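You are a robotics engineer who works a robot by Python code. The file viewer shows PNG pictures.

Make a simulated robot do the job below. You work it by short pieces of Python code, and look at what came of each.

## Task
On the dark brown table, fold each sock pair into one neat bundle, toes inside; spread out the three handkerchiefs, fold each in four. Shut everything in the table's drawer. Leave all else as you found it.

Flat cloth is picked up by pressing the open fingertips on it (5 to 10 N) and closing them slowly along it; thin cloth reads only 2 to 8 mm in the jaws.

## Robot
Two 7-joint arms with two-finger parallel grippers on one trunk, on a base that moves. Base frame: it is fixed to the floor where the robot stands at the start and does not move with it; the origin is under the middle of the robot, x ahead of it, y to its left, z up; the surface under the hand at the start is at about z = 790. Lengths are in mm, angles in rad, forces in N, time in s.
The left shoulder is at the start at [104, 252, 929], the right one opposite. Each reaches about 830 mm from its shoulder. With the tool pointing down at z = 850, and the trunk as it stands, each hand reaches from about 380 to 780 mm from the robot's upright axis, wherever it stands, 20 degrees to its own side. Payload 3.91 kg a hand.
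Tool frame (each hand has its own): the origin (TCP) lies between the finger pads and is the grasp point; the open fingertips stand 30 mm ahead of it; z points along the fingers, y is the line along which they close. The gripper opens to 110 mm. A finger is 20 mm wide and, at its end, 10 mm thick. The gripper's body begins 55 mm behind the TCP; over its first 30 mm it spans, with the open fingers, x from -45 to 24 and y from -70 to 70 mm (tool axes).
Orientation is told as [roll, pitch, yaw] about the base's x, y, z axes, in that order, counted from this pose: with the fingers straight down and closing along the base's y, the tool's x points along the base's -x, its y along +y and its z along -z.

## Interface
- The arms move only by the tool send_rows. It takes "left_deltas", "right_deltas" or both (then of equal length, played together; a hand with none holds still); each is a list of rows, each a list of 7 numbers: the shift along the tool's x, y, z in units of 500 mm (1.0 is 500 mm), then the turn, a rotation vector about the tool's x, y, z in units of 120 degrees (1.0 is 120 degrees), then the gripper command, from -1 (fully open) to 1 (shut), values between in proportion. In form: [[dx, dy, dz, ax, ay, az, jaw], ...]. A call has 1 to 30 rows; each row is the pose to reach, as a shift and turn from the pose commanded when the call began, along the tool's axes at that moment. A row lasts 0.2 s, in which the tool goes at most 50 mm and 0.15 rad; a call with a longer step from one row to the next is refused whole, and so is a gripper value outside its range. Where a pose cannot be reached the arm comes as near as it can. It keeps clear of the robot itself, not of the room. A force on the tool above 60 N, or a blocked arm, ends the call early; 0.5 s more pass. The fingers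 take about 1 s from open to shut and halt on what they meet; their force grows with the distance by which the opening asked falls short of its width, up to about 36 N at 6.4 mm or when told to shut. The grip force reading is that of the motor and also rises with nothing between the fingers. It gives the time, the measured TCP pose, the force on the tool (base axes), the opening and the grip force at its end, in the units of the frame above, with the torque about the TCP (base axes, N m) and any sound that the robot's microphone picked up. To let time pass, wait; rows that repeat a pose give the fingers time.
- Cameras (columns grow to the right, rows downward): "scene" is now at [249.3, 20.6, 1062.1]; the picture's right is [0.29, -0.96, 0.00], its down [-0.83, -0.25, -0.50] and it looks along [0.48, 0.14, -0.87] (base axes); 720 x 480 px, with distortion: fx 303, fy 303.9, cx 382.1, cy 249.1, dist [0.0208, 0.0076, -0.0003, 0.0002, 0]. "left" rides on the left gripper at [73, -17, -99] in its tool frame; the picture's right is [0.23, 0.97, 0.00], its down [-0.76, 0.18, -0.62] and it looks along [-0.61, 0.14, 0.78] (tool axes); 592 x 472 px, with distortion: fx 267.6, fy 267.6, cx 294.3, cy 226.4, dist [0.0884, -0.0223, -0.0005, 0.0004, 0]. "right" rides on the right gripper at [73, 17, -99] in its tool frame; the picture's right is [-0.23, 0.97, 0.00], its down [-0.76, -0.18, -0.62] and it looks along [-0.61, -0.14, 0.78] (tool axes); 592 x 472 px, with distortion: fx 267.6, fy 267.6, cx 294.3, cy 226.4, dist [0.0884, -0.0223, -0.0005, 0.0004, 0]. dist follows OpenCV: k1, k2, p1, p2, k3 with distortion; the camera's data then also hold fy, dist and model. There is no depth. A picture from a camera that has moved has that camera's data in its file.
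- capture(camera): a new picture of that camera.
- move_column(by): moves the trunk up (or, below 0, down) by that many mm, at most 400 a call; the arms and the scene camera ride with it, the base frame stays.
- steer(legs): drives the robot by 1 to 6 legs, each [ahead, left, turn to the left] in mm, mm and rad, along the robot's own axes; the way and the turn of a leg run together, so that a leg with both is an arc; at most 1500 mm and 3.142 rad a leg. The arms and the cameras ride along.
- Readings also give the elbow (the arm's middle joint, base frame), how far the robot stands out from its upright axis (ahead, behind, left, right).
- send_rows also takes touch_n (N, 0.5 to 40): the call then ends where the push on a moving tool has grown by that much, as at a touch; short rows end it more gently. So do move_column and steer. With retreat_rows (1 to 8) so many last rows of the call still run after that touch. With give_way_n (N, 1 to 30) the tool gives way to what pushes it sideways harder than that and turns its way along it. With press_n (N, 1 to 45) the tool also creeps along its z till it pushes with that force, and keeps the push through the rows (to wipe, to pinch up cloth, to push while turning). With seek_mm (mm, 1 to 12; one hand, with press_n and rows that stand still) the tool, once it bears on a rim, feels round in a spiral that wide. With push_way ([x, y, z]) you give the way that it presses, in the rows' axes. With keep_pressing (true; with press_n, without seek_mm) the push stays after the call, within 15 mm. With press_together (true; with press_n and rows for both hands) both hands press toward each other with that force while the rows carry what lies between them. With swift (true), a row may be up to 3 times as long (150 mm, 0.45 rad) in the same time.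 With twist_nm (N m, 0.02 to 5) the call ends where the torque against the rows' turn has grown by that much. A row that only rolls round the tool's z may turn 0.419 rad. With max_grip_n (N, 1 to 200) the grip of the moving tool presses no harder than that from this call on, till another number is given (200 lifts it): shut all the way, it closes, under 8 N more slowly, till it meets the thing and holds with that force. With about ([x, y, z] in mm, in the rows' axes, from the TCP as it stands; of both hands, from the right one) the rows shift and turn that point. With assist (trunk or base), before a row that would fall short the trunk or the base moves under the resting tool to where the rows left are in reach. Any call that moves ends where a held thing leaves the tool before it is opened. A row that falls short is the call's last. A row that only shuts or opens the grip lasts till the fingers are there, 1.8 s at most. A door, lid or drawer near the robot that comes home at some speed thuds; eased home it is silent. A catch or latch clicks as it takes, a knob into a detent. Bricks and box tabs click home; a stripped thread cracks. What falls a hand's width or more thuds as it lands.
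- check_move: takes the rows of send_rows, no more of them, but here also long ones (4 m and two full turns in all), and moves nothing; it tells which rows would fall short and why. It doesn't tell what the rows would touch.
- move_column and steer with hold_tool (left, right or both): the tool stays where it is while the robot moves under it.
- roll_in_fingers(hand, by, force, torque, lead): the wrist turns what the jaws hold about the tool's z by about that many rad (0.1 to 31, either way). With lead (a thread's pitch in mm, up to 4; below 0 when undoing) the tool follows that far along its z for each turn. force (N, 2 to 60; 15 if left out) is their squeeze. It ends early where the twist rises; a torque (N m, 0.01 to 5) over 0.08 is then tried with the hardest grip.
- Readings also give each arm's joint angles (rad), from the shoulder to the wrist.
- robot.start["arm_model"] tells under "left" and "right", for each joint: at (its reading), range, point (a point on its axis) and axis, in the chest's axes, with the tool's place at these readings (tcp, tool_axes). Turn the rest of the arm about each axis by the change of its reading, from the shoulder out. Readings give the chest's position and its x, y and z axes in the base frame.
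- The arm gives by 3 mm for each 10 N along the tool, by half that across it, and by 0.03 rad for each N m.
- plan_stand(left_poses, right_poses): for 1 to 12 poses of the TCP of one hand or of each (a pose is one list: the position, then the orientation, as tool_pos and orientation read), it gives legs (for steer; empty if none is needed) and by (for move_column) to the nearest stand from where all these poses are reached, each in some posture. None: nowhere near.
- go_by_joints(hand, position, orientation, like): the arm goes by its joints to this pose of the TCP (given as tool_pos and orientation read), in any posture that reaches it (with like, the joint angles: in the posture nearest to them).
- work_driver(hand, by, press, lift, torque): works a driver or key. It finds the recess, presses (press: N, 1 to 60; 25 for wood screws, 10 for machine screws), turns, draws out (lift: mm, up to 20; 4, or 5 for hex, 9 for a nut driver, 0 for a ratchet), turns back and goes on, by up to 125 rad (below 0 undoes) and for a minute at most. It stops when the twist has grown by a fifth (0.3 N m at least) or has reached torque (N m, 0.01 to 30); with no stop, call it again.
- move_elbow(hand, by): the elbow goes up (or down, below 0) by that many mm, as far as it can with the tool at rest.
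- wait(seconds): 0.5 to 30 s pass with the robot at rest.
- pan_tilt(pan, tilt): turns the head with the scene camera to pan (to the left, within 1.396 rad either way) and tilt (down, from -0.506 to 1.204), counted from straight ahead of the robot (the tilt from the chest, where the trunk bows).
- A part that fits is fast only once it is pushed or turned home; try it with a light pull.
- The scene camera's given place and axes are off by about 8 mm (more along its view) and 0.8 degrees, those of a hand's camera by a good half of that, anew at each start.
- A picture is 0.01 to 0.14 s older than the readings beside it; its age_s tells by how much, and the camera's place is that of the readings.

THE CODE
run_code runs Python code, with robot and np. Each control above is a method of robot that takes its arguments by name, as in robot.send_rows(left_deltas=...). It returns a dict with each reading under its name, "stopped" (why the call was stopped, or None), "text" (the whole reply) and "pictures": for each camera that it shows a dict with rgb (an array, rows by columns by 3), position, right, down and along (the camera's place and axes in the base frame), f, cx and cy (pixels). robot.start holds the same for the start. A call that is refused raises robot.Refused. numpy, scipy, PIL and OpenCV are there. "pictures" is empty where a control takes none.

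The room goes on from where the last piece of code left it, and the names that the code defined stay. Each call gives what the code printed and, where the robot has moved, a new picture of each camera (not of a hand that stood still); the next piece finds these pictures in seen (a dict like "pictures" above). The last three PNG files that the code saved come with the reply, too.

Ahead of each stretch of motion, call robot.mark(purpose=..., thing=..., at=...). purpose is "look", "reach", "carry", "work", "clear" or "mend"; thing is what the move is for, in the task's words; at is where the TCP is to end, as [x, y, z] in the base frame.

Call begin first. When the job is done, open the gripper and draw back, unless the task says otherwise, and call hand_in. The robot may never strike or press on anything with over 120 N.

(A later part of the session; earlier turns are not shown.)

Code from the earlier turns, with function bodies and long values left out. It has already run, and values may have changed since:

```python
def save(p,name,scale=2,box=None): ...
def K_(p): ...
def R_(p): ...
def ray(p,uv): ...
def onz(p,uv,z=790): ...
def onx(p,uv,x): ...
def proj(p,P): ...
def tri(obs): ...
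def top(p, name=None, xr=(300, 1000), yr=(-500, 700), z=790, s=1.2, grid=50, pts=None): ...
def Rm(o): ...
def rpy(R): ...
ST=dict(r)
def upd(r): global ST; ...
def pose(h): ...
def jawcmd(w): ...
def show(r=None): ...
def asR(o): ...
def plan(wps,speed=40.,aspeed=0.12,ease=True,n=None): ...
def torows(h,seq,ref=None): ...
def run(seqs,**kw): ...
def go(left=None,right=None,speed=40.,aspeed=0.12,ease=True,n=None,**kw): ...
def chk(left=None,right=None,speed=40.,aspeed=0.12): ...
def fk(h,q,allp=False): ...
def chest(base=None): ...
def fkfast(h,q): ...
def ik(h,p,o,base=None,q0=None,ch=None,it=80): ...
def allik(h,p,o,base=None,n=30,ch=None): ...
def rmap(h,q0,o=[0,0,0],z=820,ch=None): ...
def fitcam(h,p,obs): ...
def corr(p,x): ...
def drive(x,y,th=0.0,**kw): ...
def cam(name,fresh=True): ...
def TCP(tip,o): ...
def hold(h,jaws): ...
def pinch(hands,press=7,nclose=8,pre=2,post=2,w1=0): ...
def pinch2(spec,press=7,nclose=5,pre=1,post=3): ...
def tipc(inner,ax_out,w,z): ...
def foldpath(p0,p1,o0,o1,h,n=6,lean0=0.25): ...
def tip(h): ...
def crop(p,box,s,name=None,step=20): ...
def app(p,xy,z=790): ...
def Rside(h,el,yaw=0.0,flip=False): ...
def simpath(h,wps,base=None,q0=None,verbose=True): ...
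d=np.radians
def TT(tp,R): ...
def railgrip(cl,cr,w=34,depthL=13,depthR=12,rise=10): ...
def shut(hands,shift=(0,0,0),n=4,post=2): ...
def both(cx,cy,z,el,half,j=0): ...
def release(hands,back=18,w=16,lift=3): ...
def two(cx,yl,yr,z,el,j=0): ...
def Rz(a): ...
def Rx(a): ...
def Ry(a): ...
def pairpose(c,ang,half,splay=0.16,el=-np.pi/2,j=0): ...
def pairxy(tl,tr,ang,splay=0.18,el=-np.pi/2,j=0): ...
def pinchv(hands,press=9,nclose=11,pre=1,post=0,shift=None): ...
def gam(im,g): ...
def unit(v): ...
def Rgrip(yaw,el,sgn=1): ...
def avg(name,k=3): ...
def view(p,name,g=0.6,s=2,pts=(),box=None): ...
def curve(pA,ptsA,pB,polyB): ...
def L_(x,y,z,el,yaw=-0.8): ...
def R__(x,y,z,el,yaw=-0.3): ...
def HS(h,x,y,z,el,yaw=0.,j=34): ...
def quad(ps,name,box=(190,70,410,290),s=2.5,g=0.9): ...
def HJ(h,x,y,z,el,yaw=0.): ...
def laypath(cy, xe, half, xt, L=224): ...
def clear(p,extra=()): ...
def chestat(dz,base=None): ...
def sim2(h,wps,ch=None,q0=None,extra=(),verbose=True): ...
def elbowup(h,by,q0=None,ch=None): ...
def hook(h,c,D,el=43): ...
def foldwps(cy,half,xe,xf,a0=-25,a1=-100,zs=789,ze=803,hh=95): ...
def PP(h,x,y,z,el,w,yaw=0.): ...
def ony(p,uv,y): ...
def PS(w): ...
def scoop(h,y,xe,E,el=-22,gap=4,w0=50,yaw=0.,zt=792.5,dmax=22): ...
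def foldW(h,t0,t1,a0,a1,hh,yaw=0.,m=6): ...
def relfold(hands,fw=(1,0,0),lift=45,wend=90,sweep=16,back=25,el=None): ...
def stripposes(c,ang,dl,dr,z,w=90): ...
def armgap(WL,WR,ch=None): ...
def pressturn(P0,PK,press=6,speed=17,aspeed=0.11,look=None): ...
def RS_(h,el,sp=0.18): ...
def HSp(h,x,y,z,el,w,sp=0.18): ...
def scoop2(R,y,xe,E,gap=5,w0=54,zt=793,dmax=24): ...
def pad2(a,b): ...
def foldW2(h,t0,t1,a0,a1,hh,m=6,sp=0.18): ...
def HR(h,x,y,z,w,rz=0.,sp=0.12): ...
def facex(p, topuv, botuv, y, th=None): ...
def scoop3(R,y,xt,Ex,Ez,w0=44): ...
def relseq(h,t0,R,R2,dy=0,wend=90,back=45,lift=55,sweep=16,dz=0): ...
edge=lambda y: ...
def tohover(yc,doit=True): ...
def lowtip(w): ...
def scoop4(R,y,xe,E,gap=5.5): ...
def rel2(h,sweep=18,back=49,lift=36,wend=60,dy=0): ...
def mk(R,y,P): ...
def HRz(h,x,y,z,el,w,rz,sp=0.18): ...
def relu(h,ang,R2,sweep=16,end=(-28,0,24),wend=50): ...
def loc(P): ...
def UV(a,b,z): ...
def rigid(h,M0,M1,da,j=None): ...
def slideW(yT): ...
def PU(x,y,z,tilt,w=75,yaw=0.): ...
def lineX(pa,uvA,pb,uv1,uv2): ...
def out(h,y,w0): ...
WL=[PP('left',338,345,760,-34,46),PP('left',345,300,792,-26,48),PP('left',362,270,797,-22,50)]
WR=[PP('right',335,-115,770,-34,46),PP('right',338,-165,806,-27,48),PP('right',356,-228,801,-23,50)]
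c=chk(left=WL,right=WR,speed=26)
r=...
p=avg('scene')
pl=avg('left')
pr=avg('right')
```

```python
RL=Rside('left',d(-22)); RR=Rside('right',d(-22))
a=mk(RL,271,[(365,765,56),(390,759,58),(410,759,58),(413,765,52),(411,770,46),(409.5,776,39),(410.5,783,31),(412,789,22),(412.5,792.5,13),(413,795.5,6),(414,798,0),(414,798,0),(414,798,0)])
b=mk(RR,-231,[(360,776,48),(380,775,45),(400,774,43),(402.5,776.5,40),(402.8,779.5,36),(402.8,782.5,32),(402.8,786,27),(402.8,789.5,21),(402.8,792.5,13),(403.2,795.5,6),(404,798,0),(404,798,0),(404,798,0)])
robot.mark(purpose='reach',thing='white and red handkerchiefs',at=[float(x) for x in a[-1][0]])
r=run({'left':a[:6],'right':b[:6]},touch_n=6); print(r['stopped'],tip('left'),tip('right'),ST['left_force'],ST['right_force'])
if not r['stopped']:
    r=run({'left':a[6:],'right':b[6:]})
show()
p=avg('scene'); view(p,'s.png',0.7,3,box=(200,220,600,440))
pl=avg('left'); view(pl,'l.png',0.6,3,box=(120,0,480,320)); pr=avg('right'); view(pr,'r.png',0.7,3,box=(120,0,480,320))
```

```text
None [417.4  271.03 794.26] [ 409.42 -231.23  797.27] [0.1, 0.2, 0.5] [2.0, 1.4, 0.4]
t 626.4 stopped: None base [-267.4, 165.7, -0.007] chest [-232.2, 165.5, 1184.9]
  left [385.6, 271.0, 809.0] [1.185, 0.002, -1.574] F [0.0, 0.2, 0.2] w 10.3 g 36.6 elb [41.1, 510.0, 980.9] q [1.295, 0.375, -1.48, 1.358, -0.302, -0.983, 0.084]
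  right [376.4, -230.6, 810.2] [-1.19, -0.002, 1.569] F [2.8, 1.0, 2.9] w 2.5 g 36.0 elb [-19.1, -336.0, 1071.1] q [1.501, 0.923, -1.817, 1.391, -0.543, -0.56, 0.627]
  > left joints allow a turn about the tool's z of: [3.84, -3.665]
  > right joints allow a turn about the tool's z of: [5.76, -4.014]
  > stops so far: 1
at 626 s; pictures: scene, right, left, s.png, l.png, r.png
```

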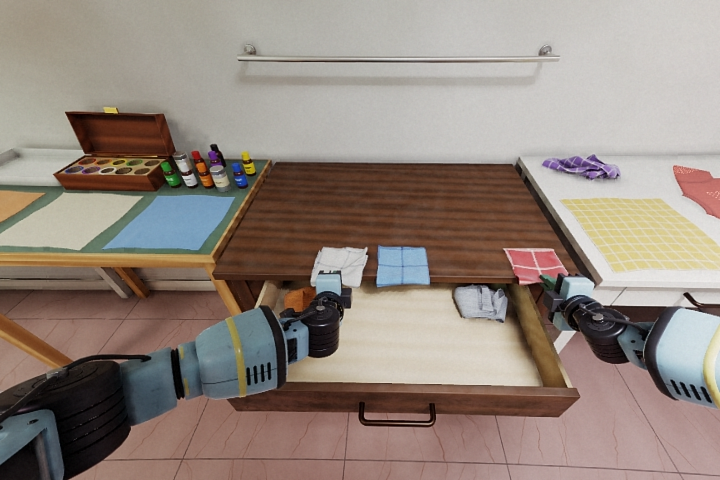

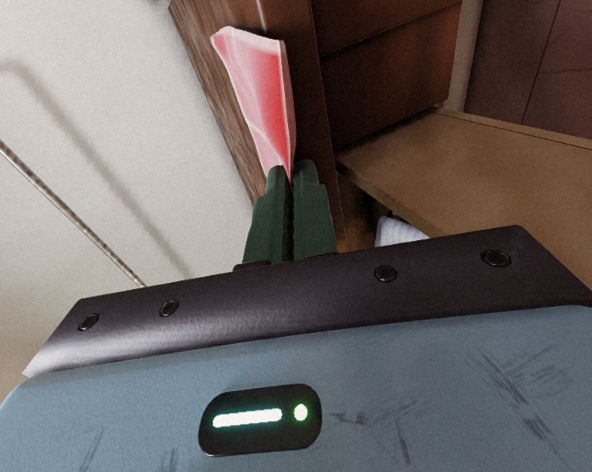

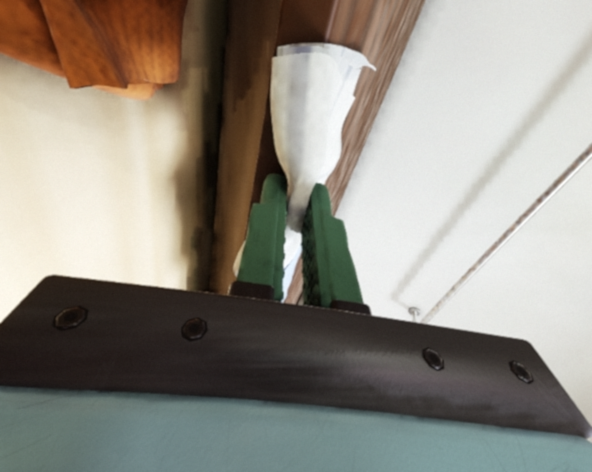

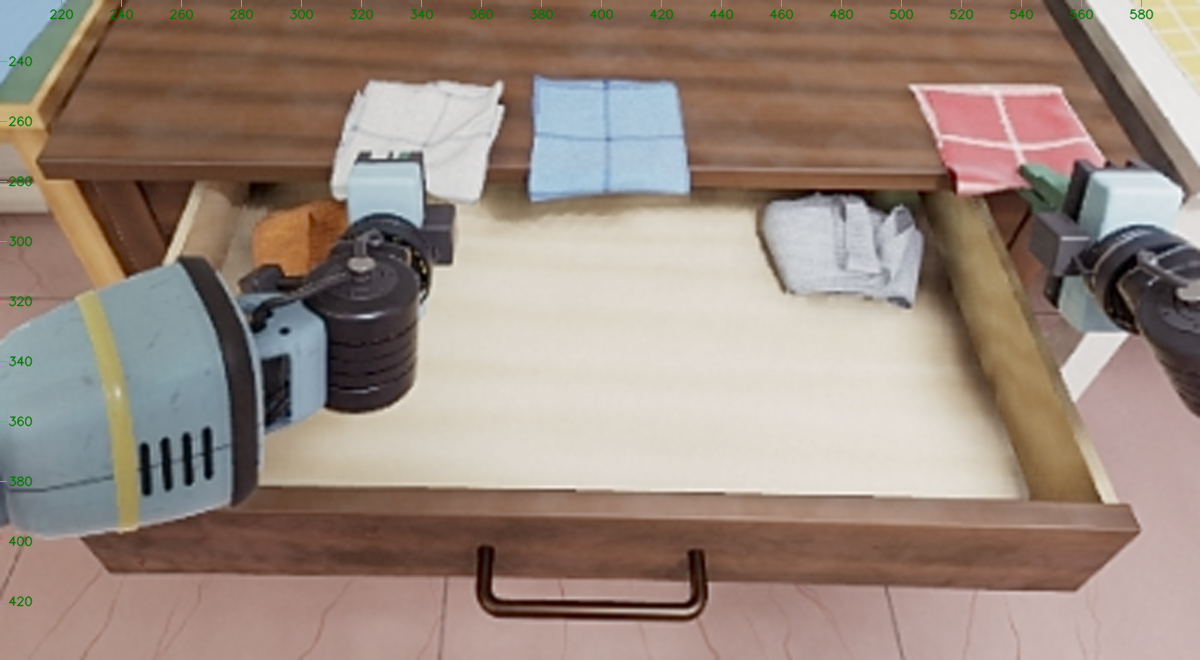

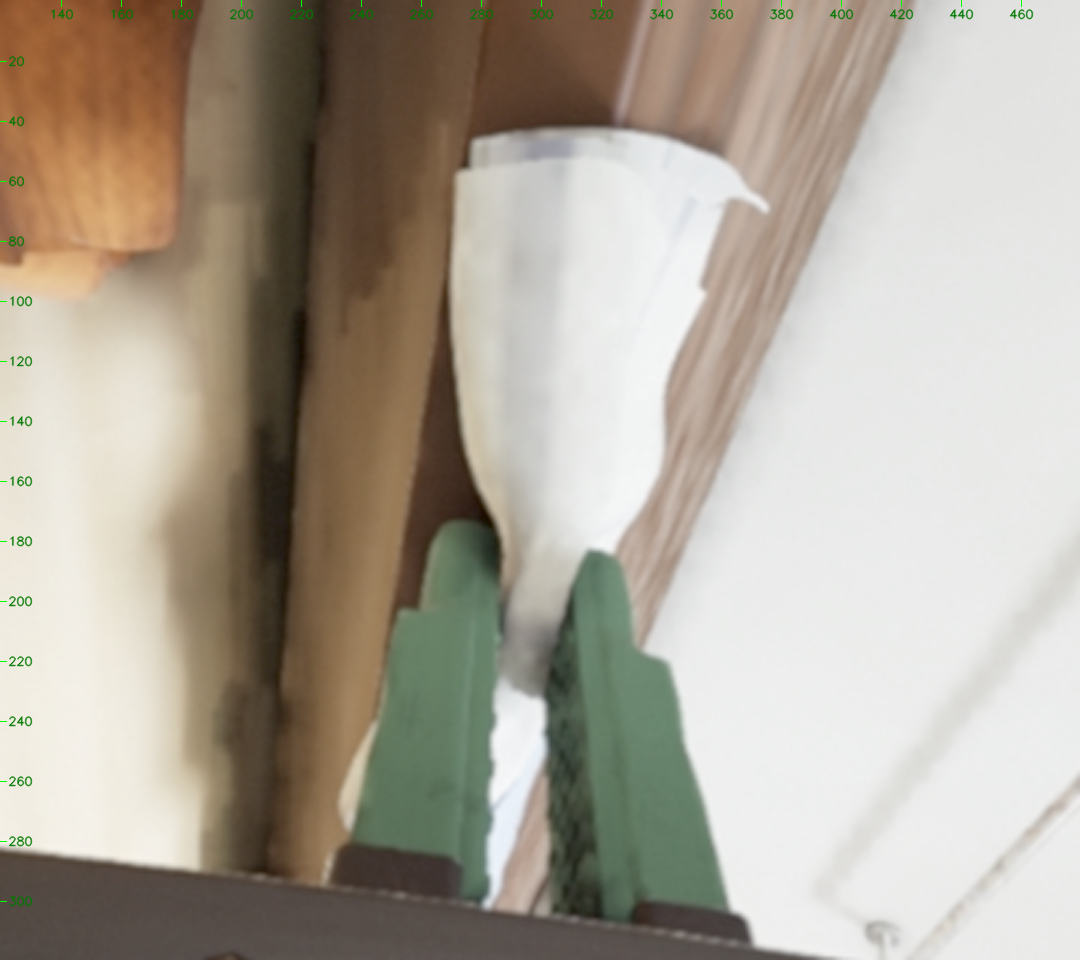

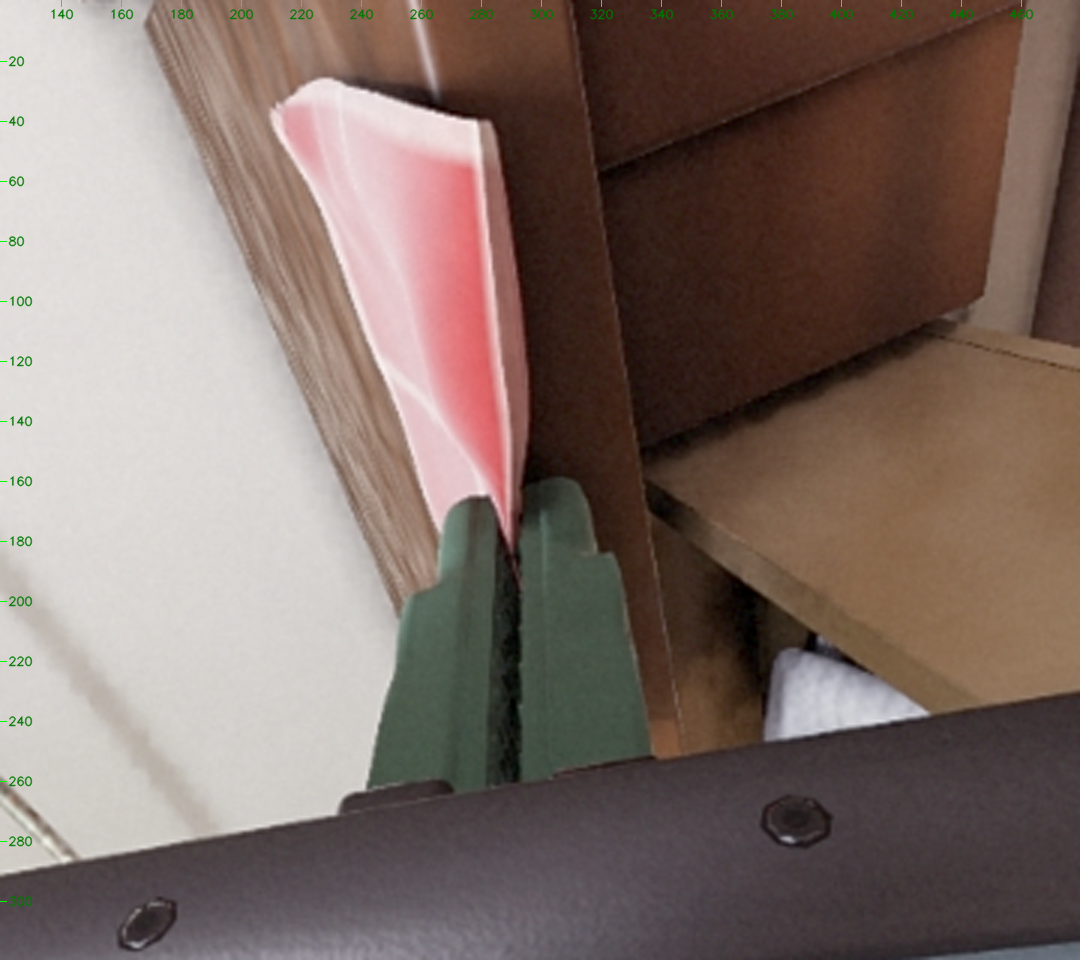

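```python
WL=[PP('left',410,271,814,-25,0),PP('left',397,271,842,-40,0),PP('left',378,271,872,-58,0),PP('left',358,270,892,-72,0),PP('left',352,269,890,-78,0),PP('left',352,268,868,-82,0),PP('left',355,268,838,-84,0)]
WR=[PP('right',400,-231,814,-25,0),PP('right',387,-230,842,-40,0),PP('right',368,-226,872,-58,0),PP('right',348,-205,892,-72,0),PP('right',342,-140,890,-78,0),PP('right',345,-65,868,-82,0),PP('right',350,-30,838,-84,0)]
print(sim2('left',WL,verbose=False)[1:],sim2('right',WR,verbose=False)[1:])
c=chk(left=WL,right=WR,speed=20,aspeed=0.1)
if 'every row' in c['text']:
    robot.mark(purpose='carry',thing='white and red handkerchiefs',at=[float(x) for x in WL[-1][0]])
    r=go(left=WL,right=WR,speed=20,aspeed=0.1); show()
p=avg('scene'); view(p,'s.png',0.7,3,box=(200,200,600,440))
pl=avg('left'); view(pl,'l.png',0.6,2); pr=avg('right'); view(pr,'r.png',0.7,2)
```

```text
(0.012432650378957412, np.float64(419.32036512465226), np.float64(234.75055626517175)) (0.1044540860819446, np.float64(473.2855402404671), np.float64(222.0676653644497))
22 rows: every row is in reach
t 631.5 stopped: None base [-267.4, 165.7, -0.007] chest [-232.0, 165.5, 1184.8]
  left [352.1, 268.2, 867.4] [0.101, -0.002, -1.571] F [0.5, 0.3, 0.0] w 10.5 g 35.8 elb [99.1, 470.0, 1069.1] q [1.604, 0.251, -1.293, 1.098, 1.107, -1.496, -0.764]
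  right [346.7, -30.5, 866.7] [-0.109, 0.004, 1.569] F [0.5, -0.2, -0.4] w 2.5 g 36.3 elb [99.9, -198.1, 1182.0] q [2.028, 0.412, -2.096, 1.23, 1.723, -1.047, -0.785]
  > left joints allow a turn about the tool's z of: [2.269, -4.363]
  > right joints allow a turn about the tool's z of: [3.84, -2.094]
  > stops so far: 1
at 632 s; pictures: scene, right, left, s.png, l.png, r.png
```

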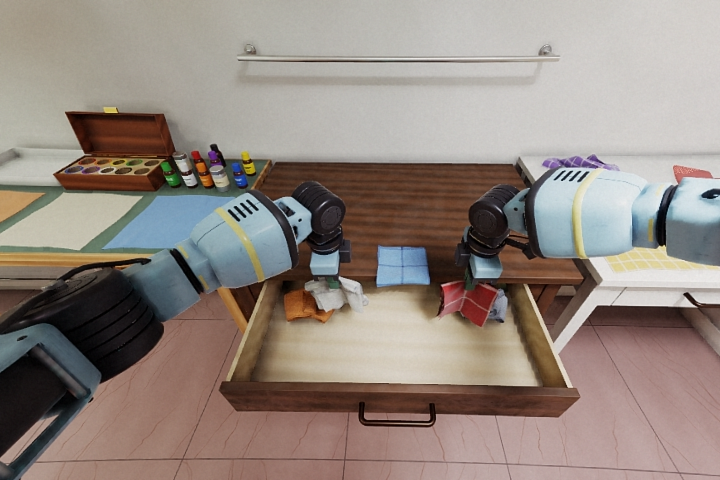

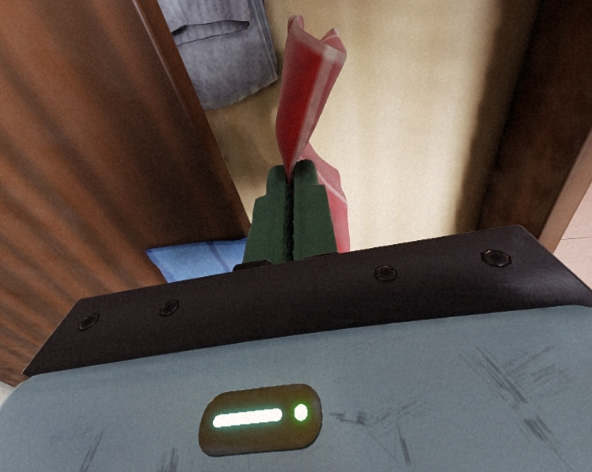

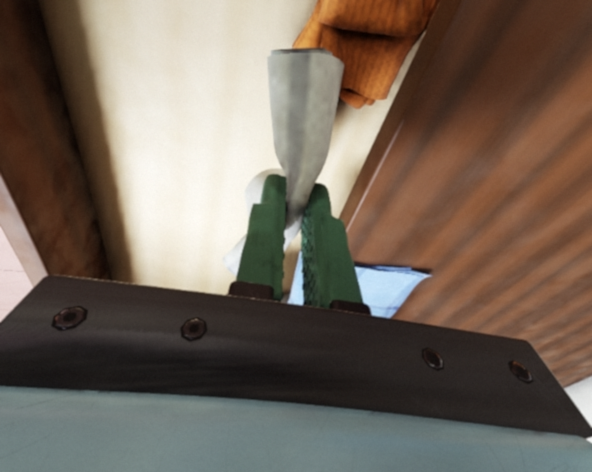

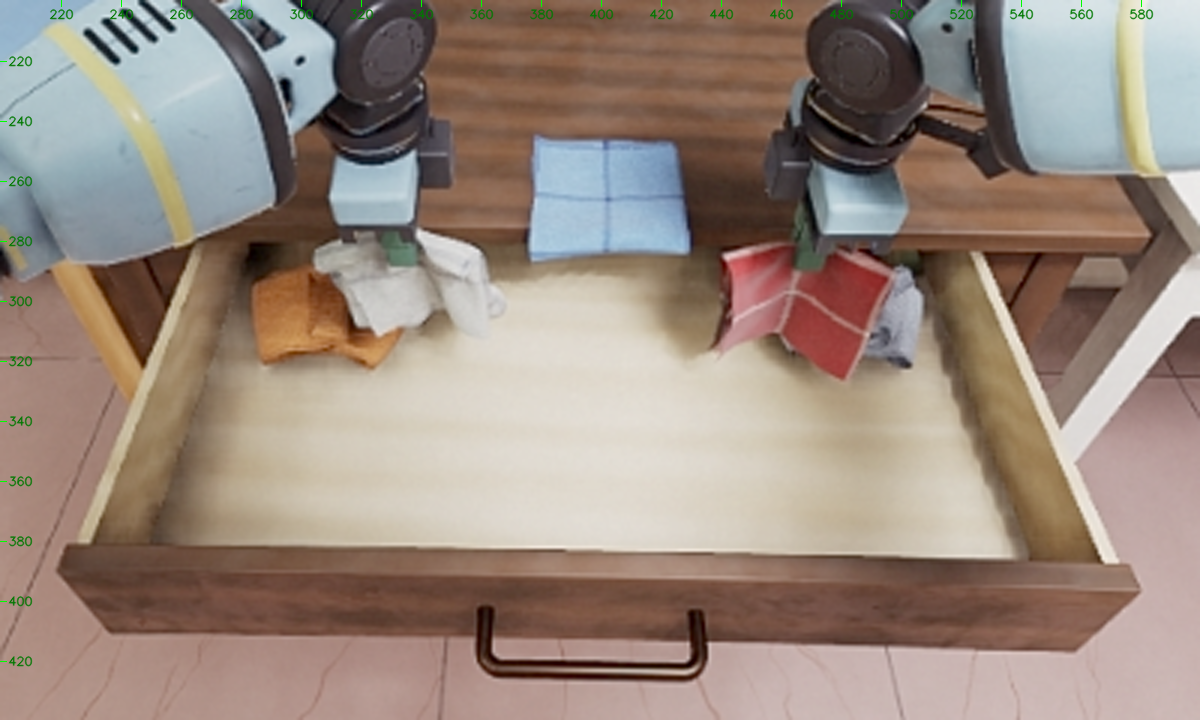

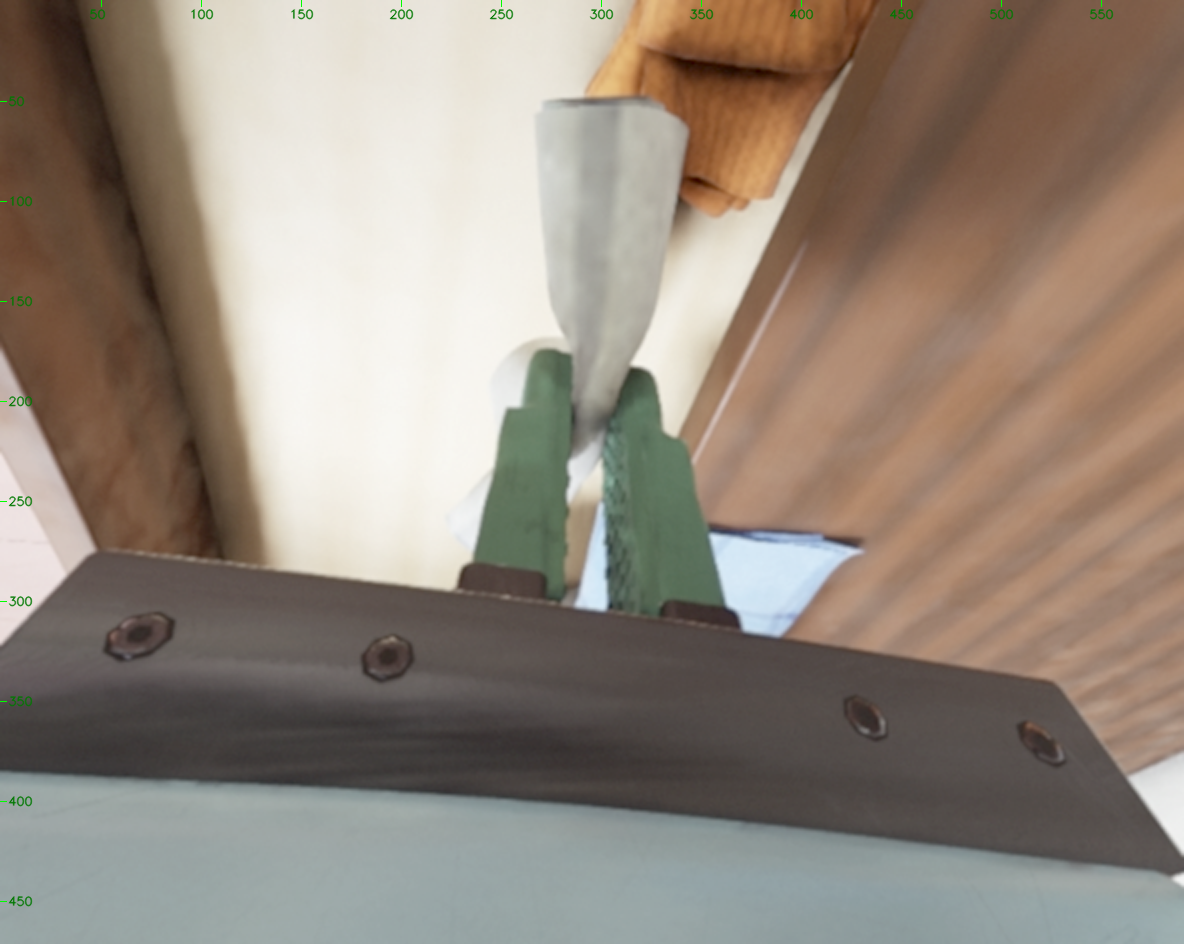

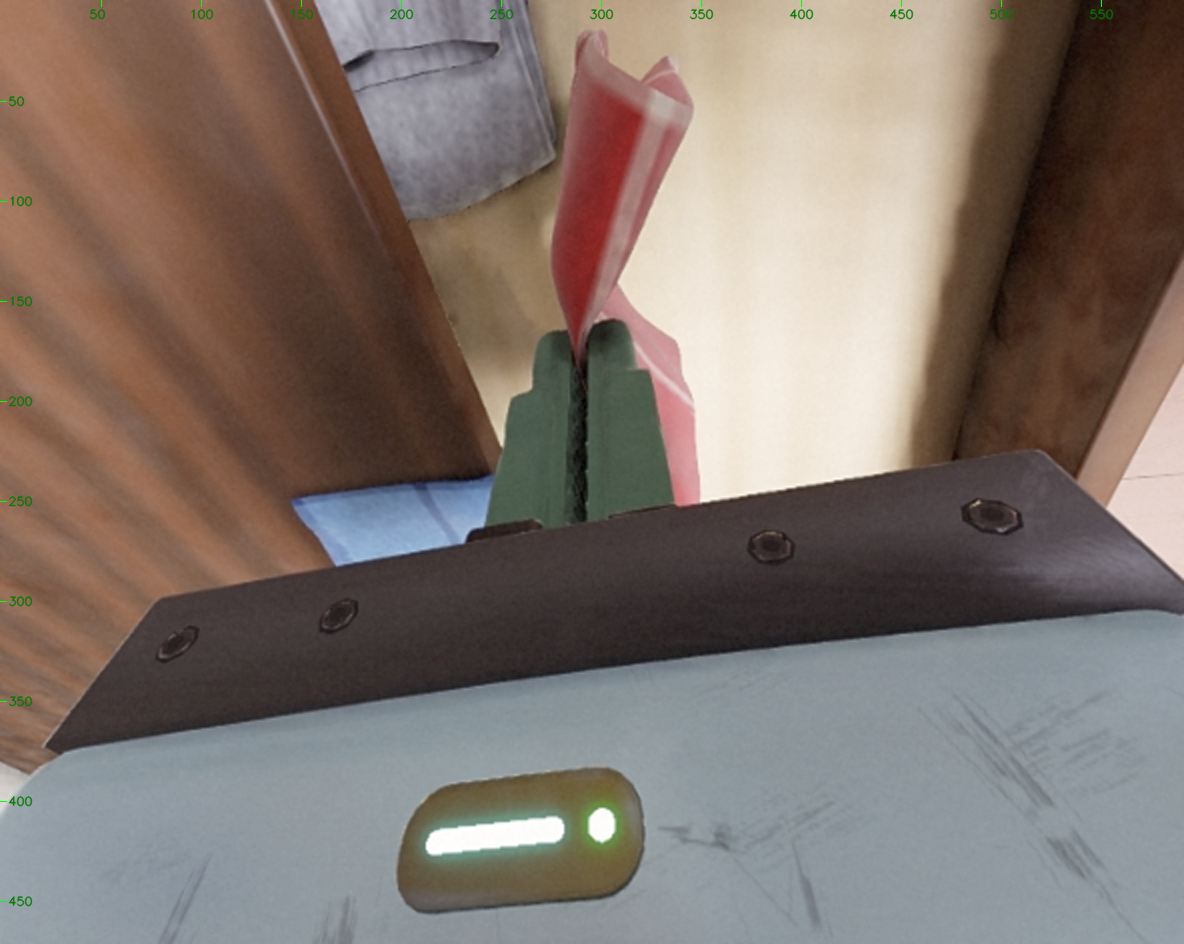

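```python
p=avg('scene',5); view(p,'s.png',1.2,10,box=(290,260,390,335)); view(p,'s2.png',0.9,10,box=(420,260,520,335))
for uv in [(307,287),(326,311),(340,307),(344,300),(361,311),(368,300),(362,287)]: print(uv,onx(p,uv,350).round(0),onx(p,uv,325).round(0))
for uv in [(440,285),(438,319),(463,311),(481,326),(498,290)]: print(uv,onx(p,uv,350).round(0),onx(p,uv,320).round(0))
```

```text
(307, 287) [350. 328. 831.] [325. 319. 861.]
(326, 311) [350. 297. 741.] [325. 289. 776.]
(340, 307) [350. 262. 757.] [325. 256. 791.]
(344, 300) [350. 250. 784.] [325. 245. 816.]
(361, 311) [350. 212. 740.] [325. 209. 775.]
(368, 300) [350. 194. 783.] [325. 192. 816.]
(362, 287) [350. 206. 830.] [325. 203. 860.]
(440, 285) [350.  32. 836.] [320.  41. 872.]
(438, 319) [350.  20. 706.] [320.  30. 750.]
(463, 311) [350. -36. 739.] [320. -23. 781.]
(481, 326) [350. -94. 674.] [320. -77. 721.]
(498, 290) [ 350. -101.  819.] [320. -83. 855.]
at 632 s; pictures: s.png, s2.png
```

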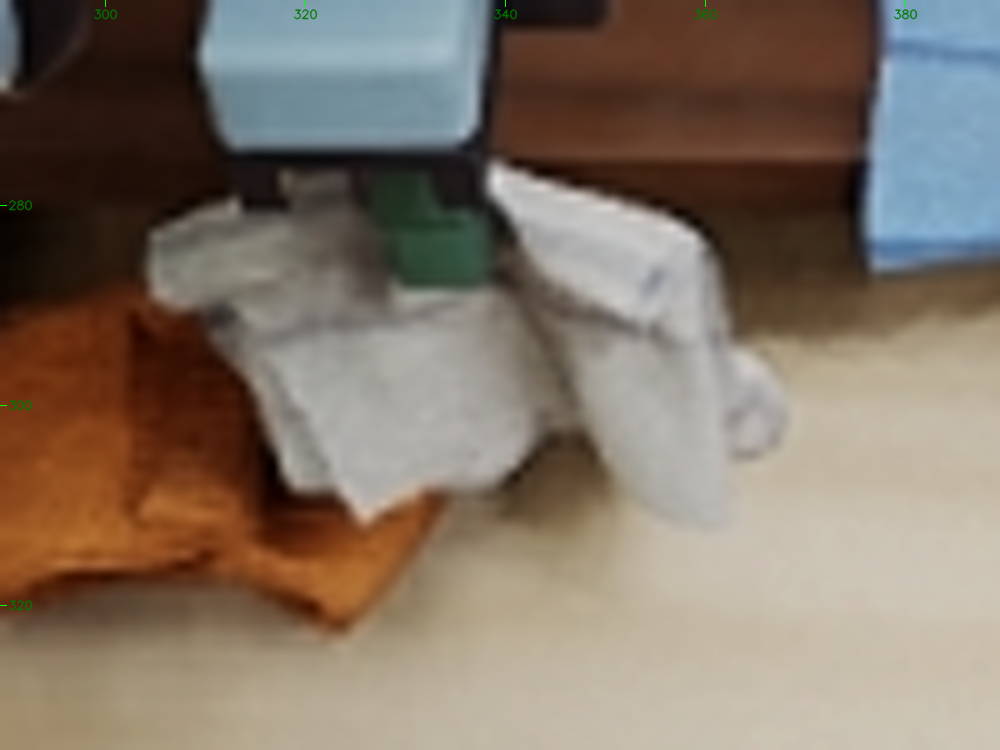

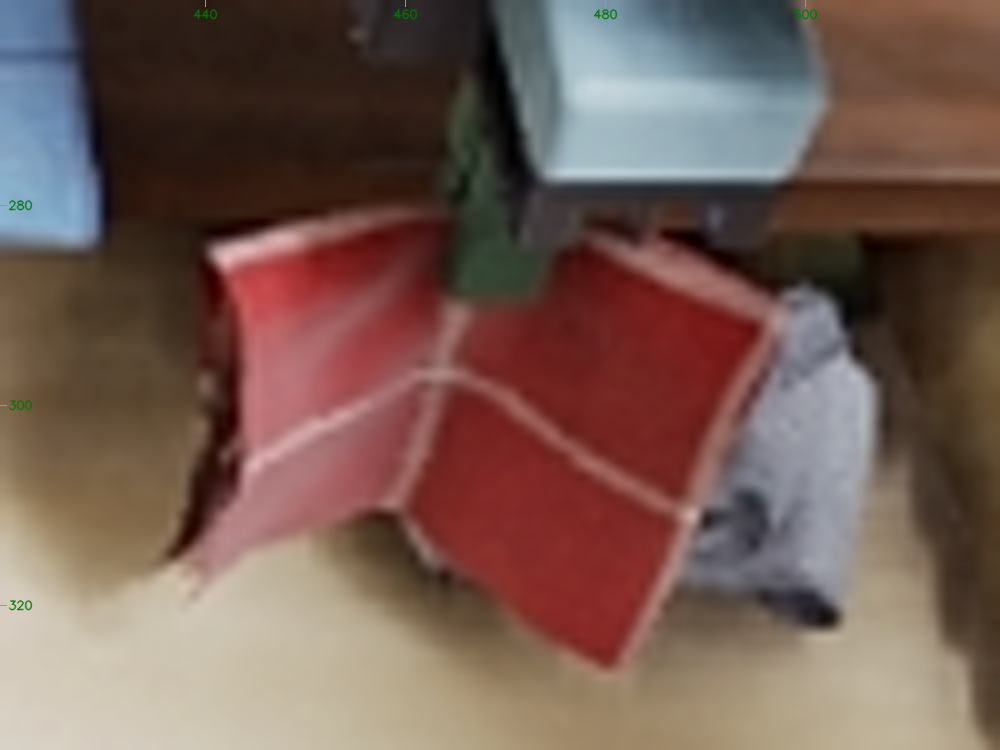

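```python
lay=[(368,815,-82),(364,794,-79),(342,779,-75),(314,761,-72),(288,736,-72),(266,711,-78),(250,694,-86),(243,687,-90)]
WL=[PP('left',x,266,z,e,0) for x,z,e in lay]; WR=[PP('right',x-3,-28,z,e,0) for x,z,e in lay]
print(sim2('left',WL,verbose=False)[1:],sim2('right',WR,verbose=False)[1:])
c=chk(left=WL,right=WR,speed=14,aspeed=0.1)
if 'every row' in c['text']:
    robot.mark(purpose='carry',thing='white and red handkerchiefs',at=[float(x) for x in WL[-1][0]])
    r=go(left=WL,right=WR,speed=14,aspeed=0.1); show()
p=avg('scene'); view(p,'s.png',0.8,4,box=(240,260,560,400))
pl=avg('left'); view(pl,'l.png',0.9,2); pr=avg('right'); view(pr,'r.png',0.8,2)
```

```text
(0.010084123806152643, np.float64(412.25080330036855), np.float64(207.16306711963287)) (0.02126356813139344, np.float64(430.5047549631004), np.float64(209.63815984306572))
18 rows: every row is in reach
t 636.4 stopped: None base [-267.4, 165.7, -0.007] chest [-231.7, 165.6, 1184.4]
  left [243.9, 265.8, 717.6] [0.007, 0.002, -1.571] F [0.0, 0.0, 0.6] w 10.5 g 36.1 elb [55.0, 496.1, 991.0] q [1.342, 0.33, -1.421, 1.279, 1.014, -1.344, -0.597]
  right [238.7, -27.8, 717.0] [0.007, -0.004, 1.574] F [0.2, -0.1, -0.5] w 2.5 g 36.2 elb [83.0, -215.0, 1095.9] q [1.751, 0.468, -2.107, 1.382, 1.484, -0.92, -0.585]
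  > left joints allow a turn about the tool's z of: [2.443, -4.363]
  > right joints allow a turn about the tool's z of: [3.665, -2.269]
  > stops so far: 1
at 637 s; pictures: scene, right, left, s.png, l.png, r.png
```

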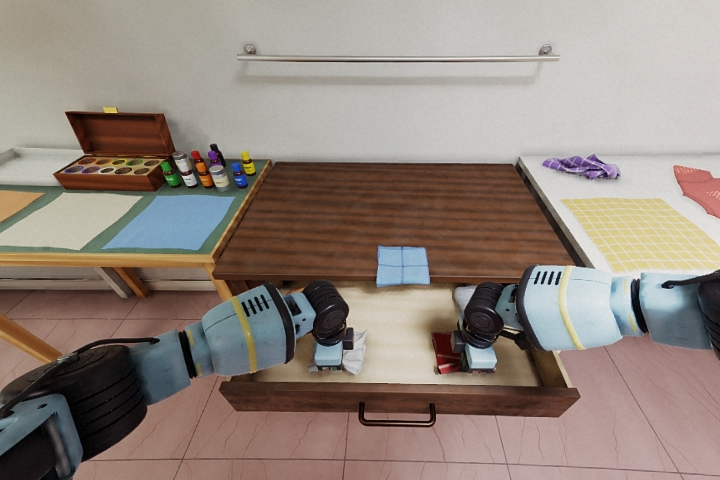

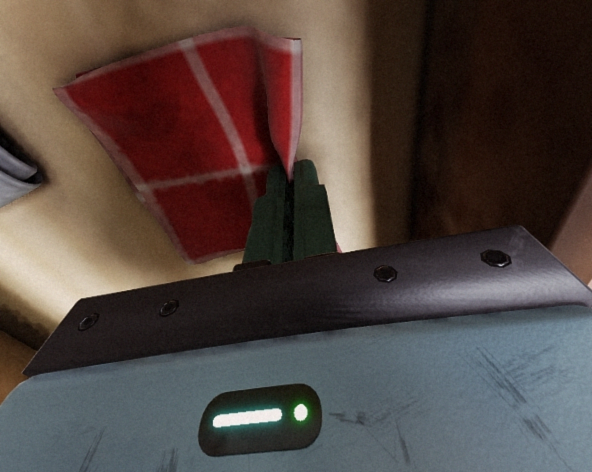

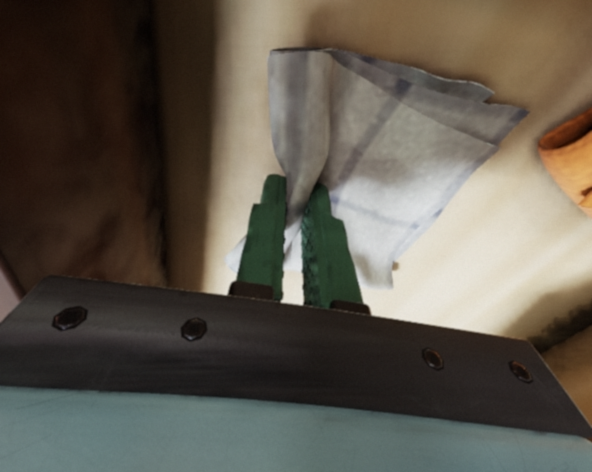

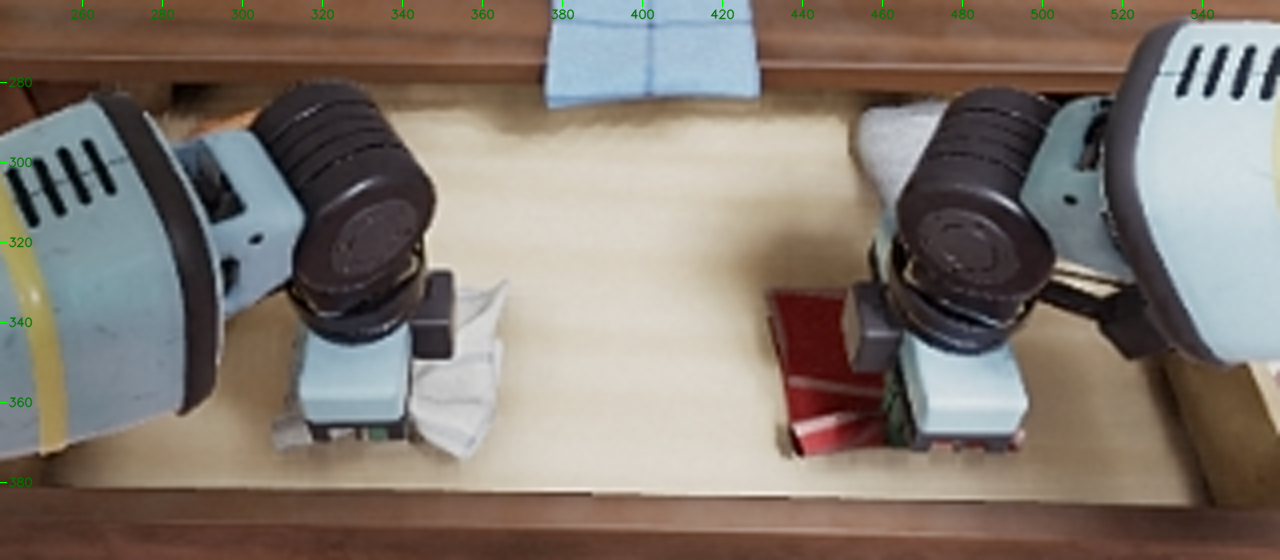

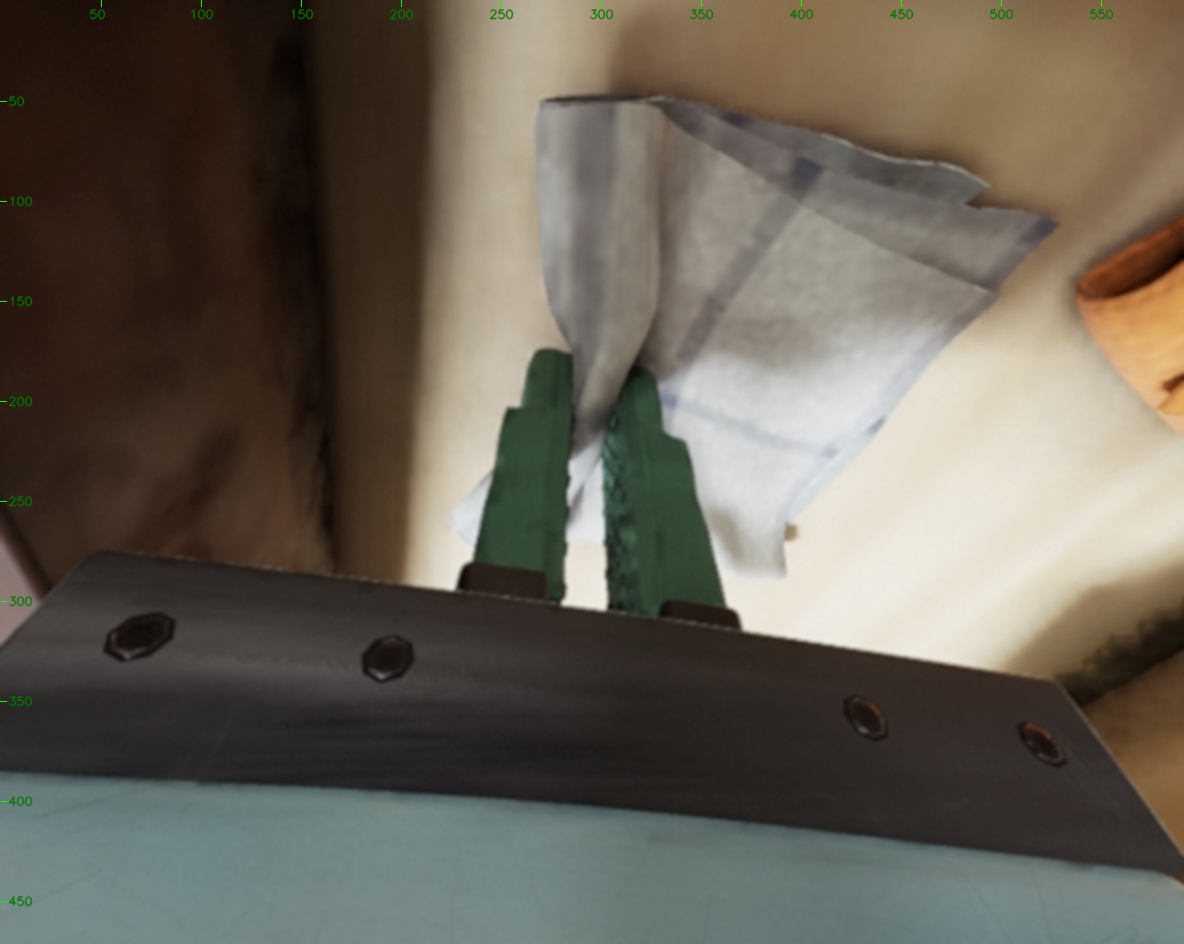

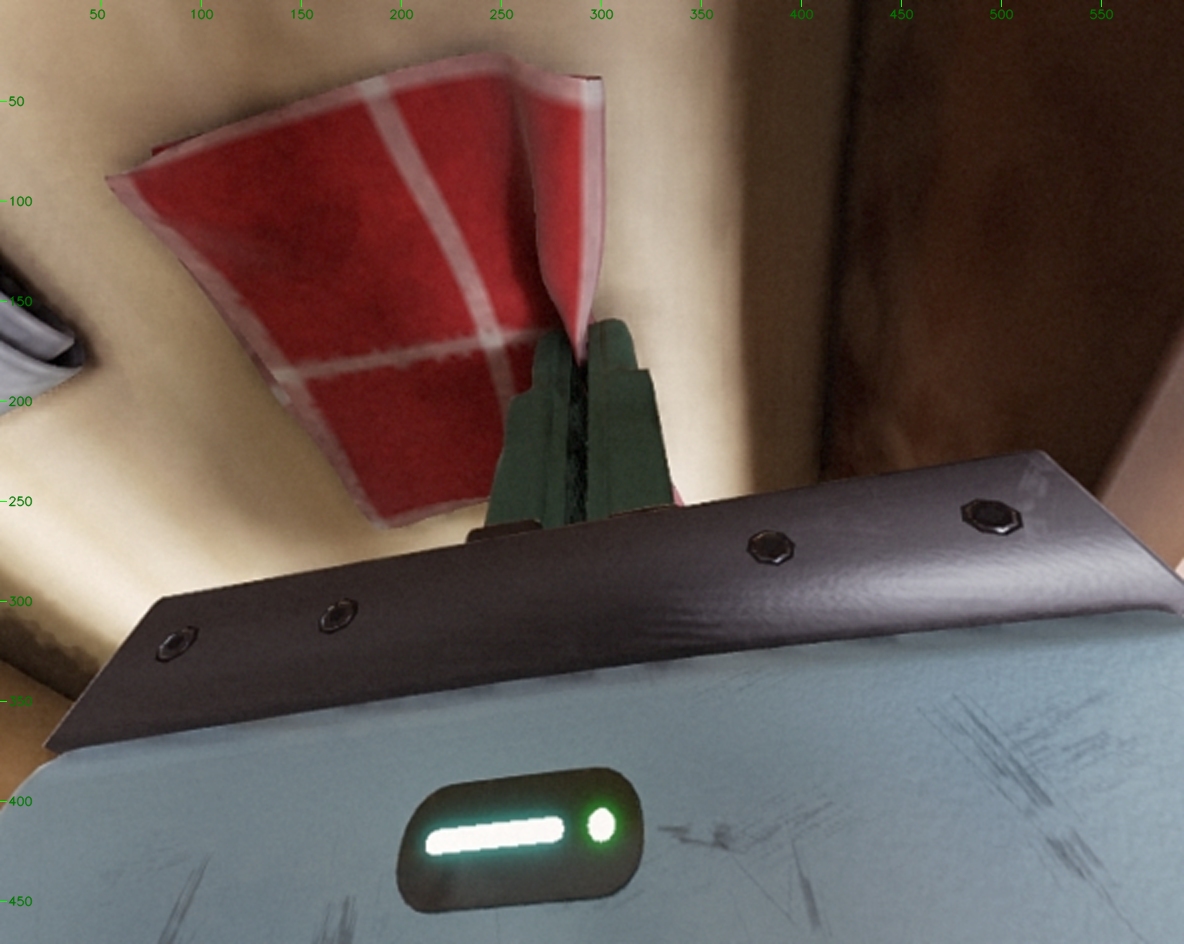

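```python
def rel3(h,w0):
    t0=tip(h); R=pose(h)[1]
    P=[(-4,0,w0+7),(-9,0,w0+13),(-14,0.5,w0+18),(-19,2,min(30,w0+22)),(-21,10,min(32,w0+24)),(-18,30,34),(-6,55,38)]
    return [(TT(t0+[a,0,c],R),R,w) for a,c,w in P]
a=rel3('left',10); b=rel3('right',3)
c=robot.check_move(left_deltas=torows('left',a),right_deltas=torows('right',b)); print(c['text'])
if 'every row' in c['text']:
    robot.mark(purpose='clear',thing='white and red handkerchiefs',at=[float(x) for x in a[-1][0]])
    r=run({'left':a,'right':b}); show()
p=avg('scene'); view(p,'s.png',0.8,4,box=(240,260,560,400))
pl=avg('left'); view(pl,'l.png',0.9,2); pr=avg('right'); view(pr,'r.png',0.8,2)
```

```text
every row is in reach
t 638.5 stopped: None base [-267.4, 165.7, -0.007] chest [-232.0, 165.4, 1185.0]
  left [237.4, 265.9, 771.7] [0.0, 0.004, -1.567] F [0.0, 0.3, -0.3] w 38.4 g 0.1 elb [62.1, 514.0, 1013.1] q [1.408, 0.387, -1.407, 1.438, 1.068, -1.452, -0.524]
  right [232.6, -28.0, 772.7] [0.004, -0.003, 1.574] F [0.3, -0.2, -0.4] w 37.6 g 0.0 elb [81.9, -233.8, 1136.1] q [1.876, 0.529, -2.119, 1.545, 1.504, -0.977, -0.525]
  > left joints allow a turn about the tool's z of: [2.443, -4.363]
  > right joints allow a turn about the tool's z of: [3.491, -2.443]
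  > stops so far: 1
at 638 s; pictures: scene, right, left, s.png, l.png, r.png
```

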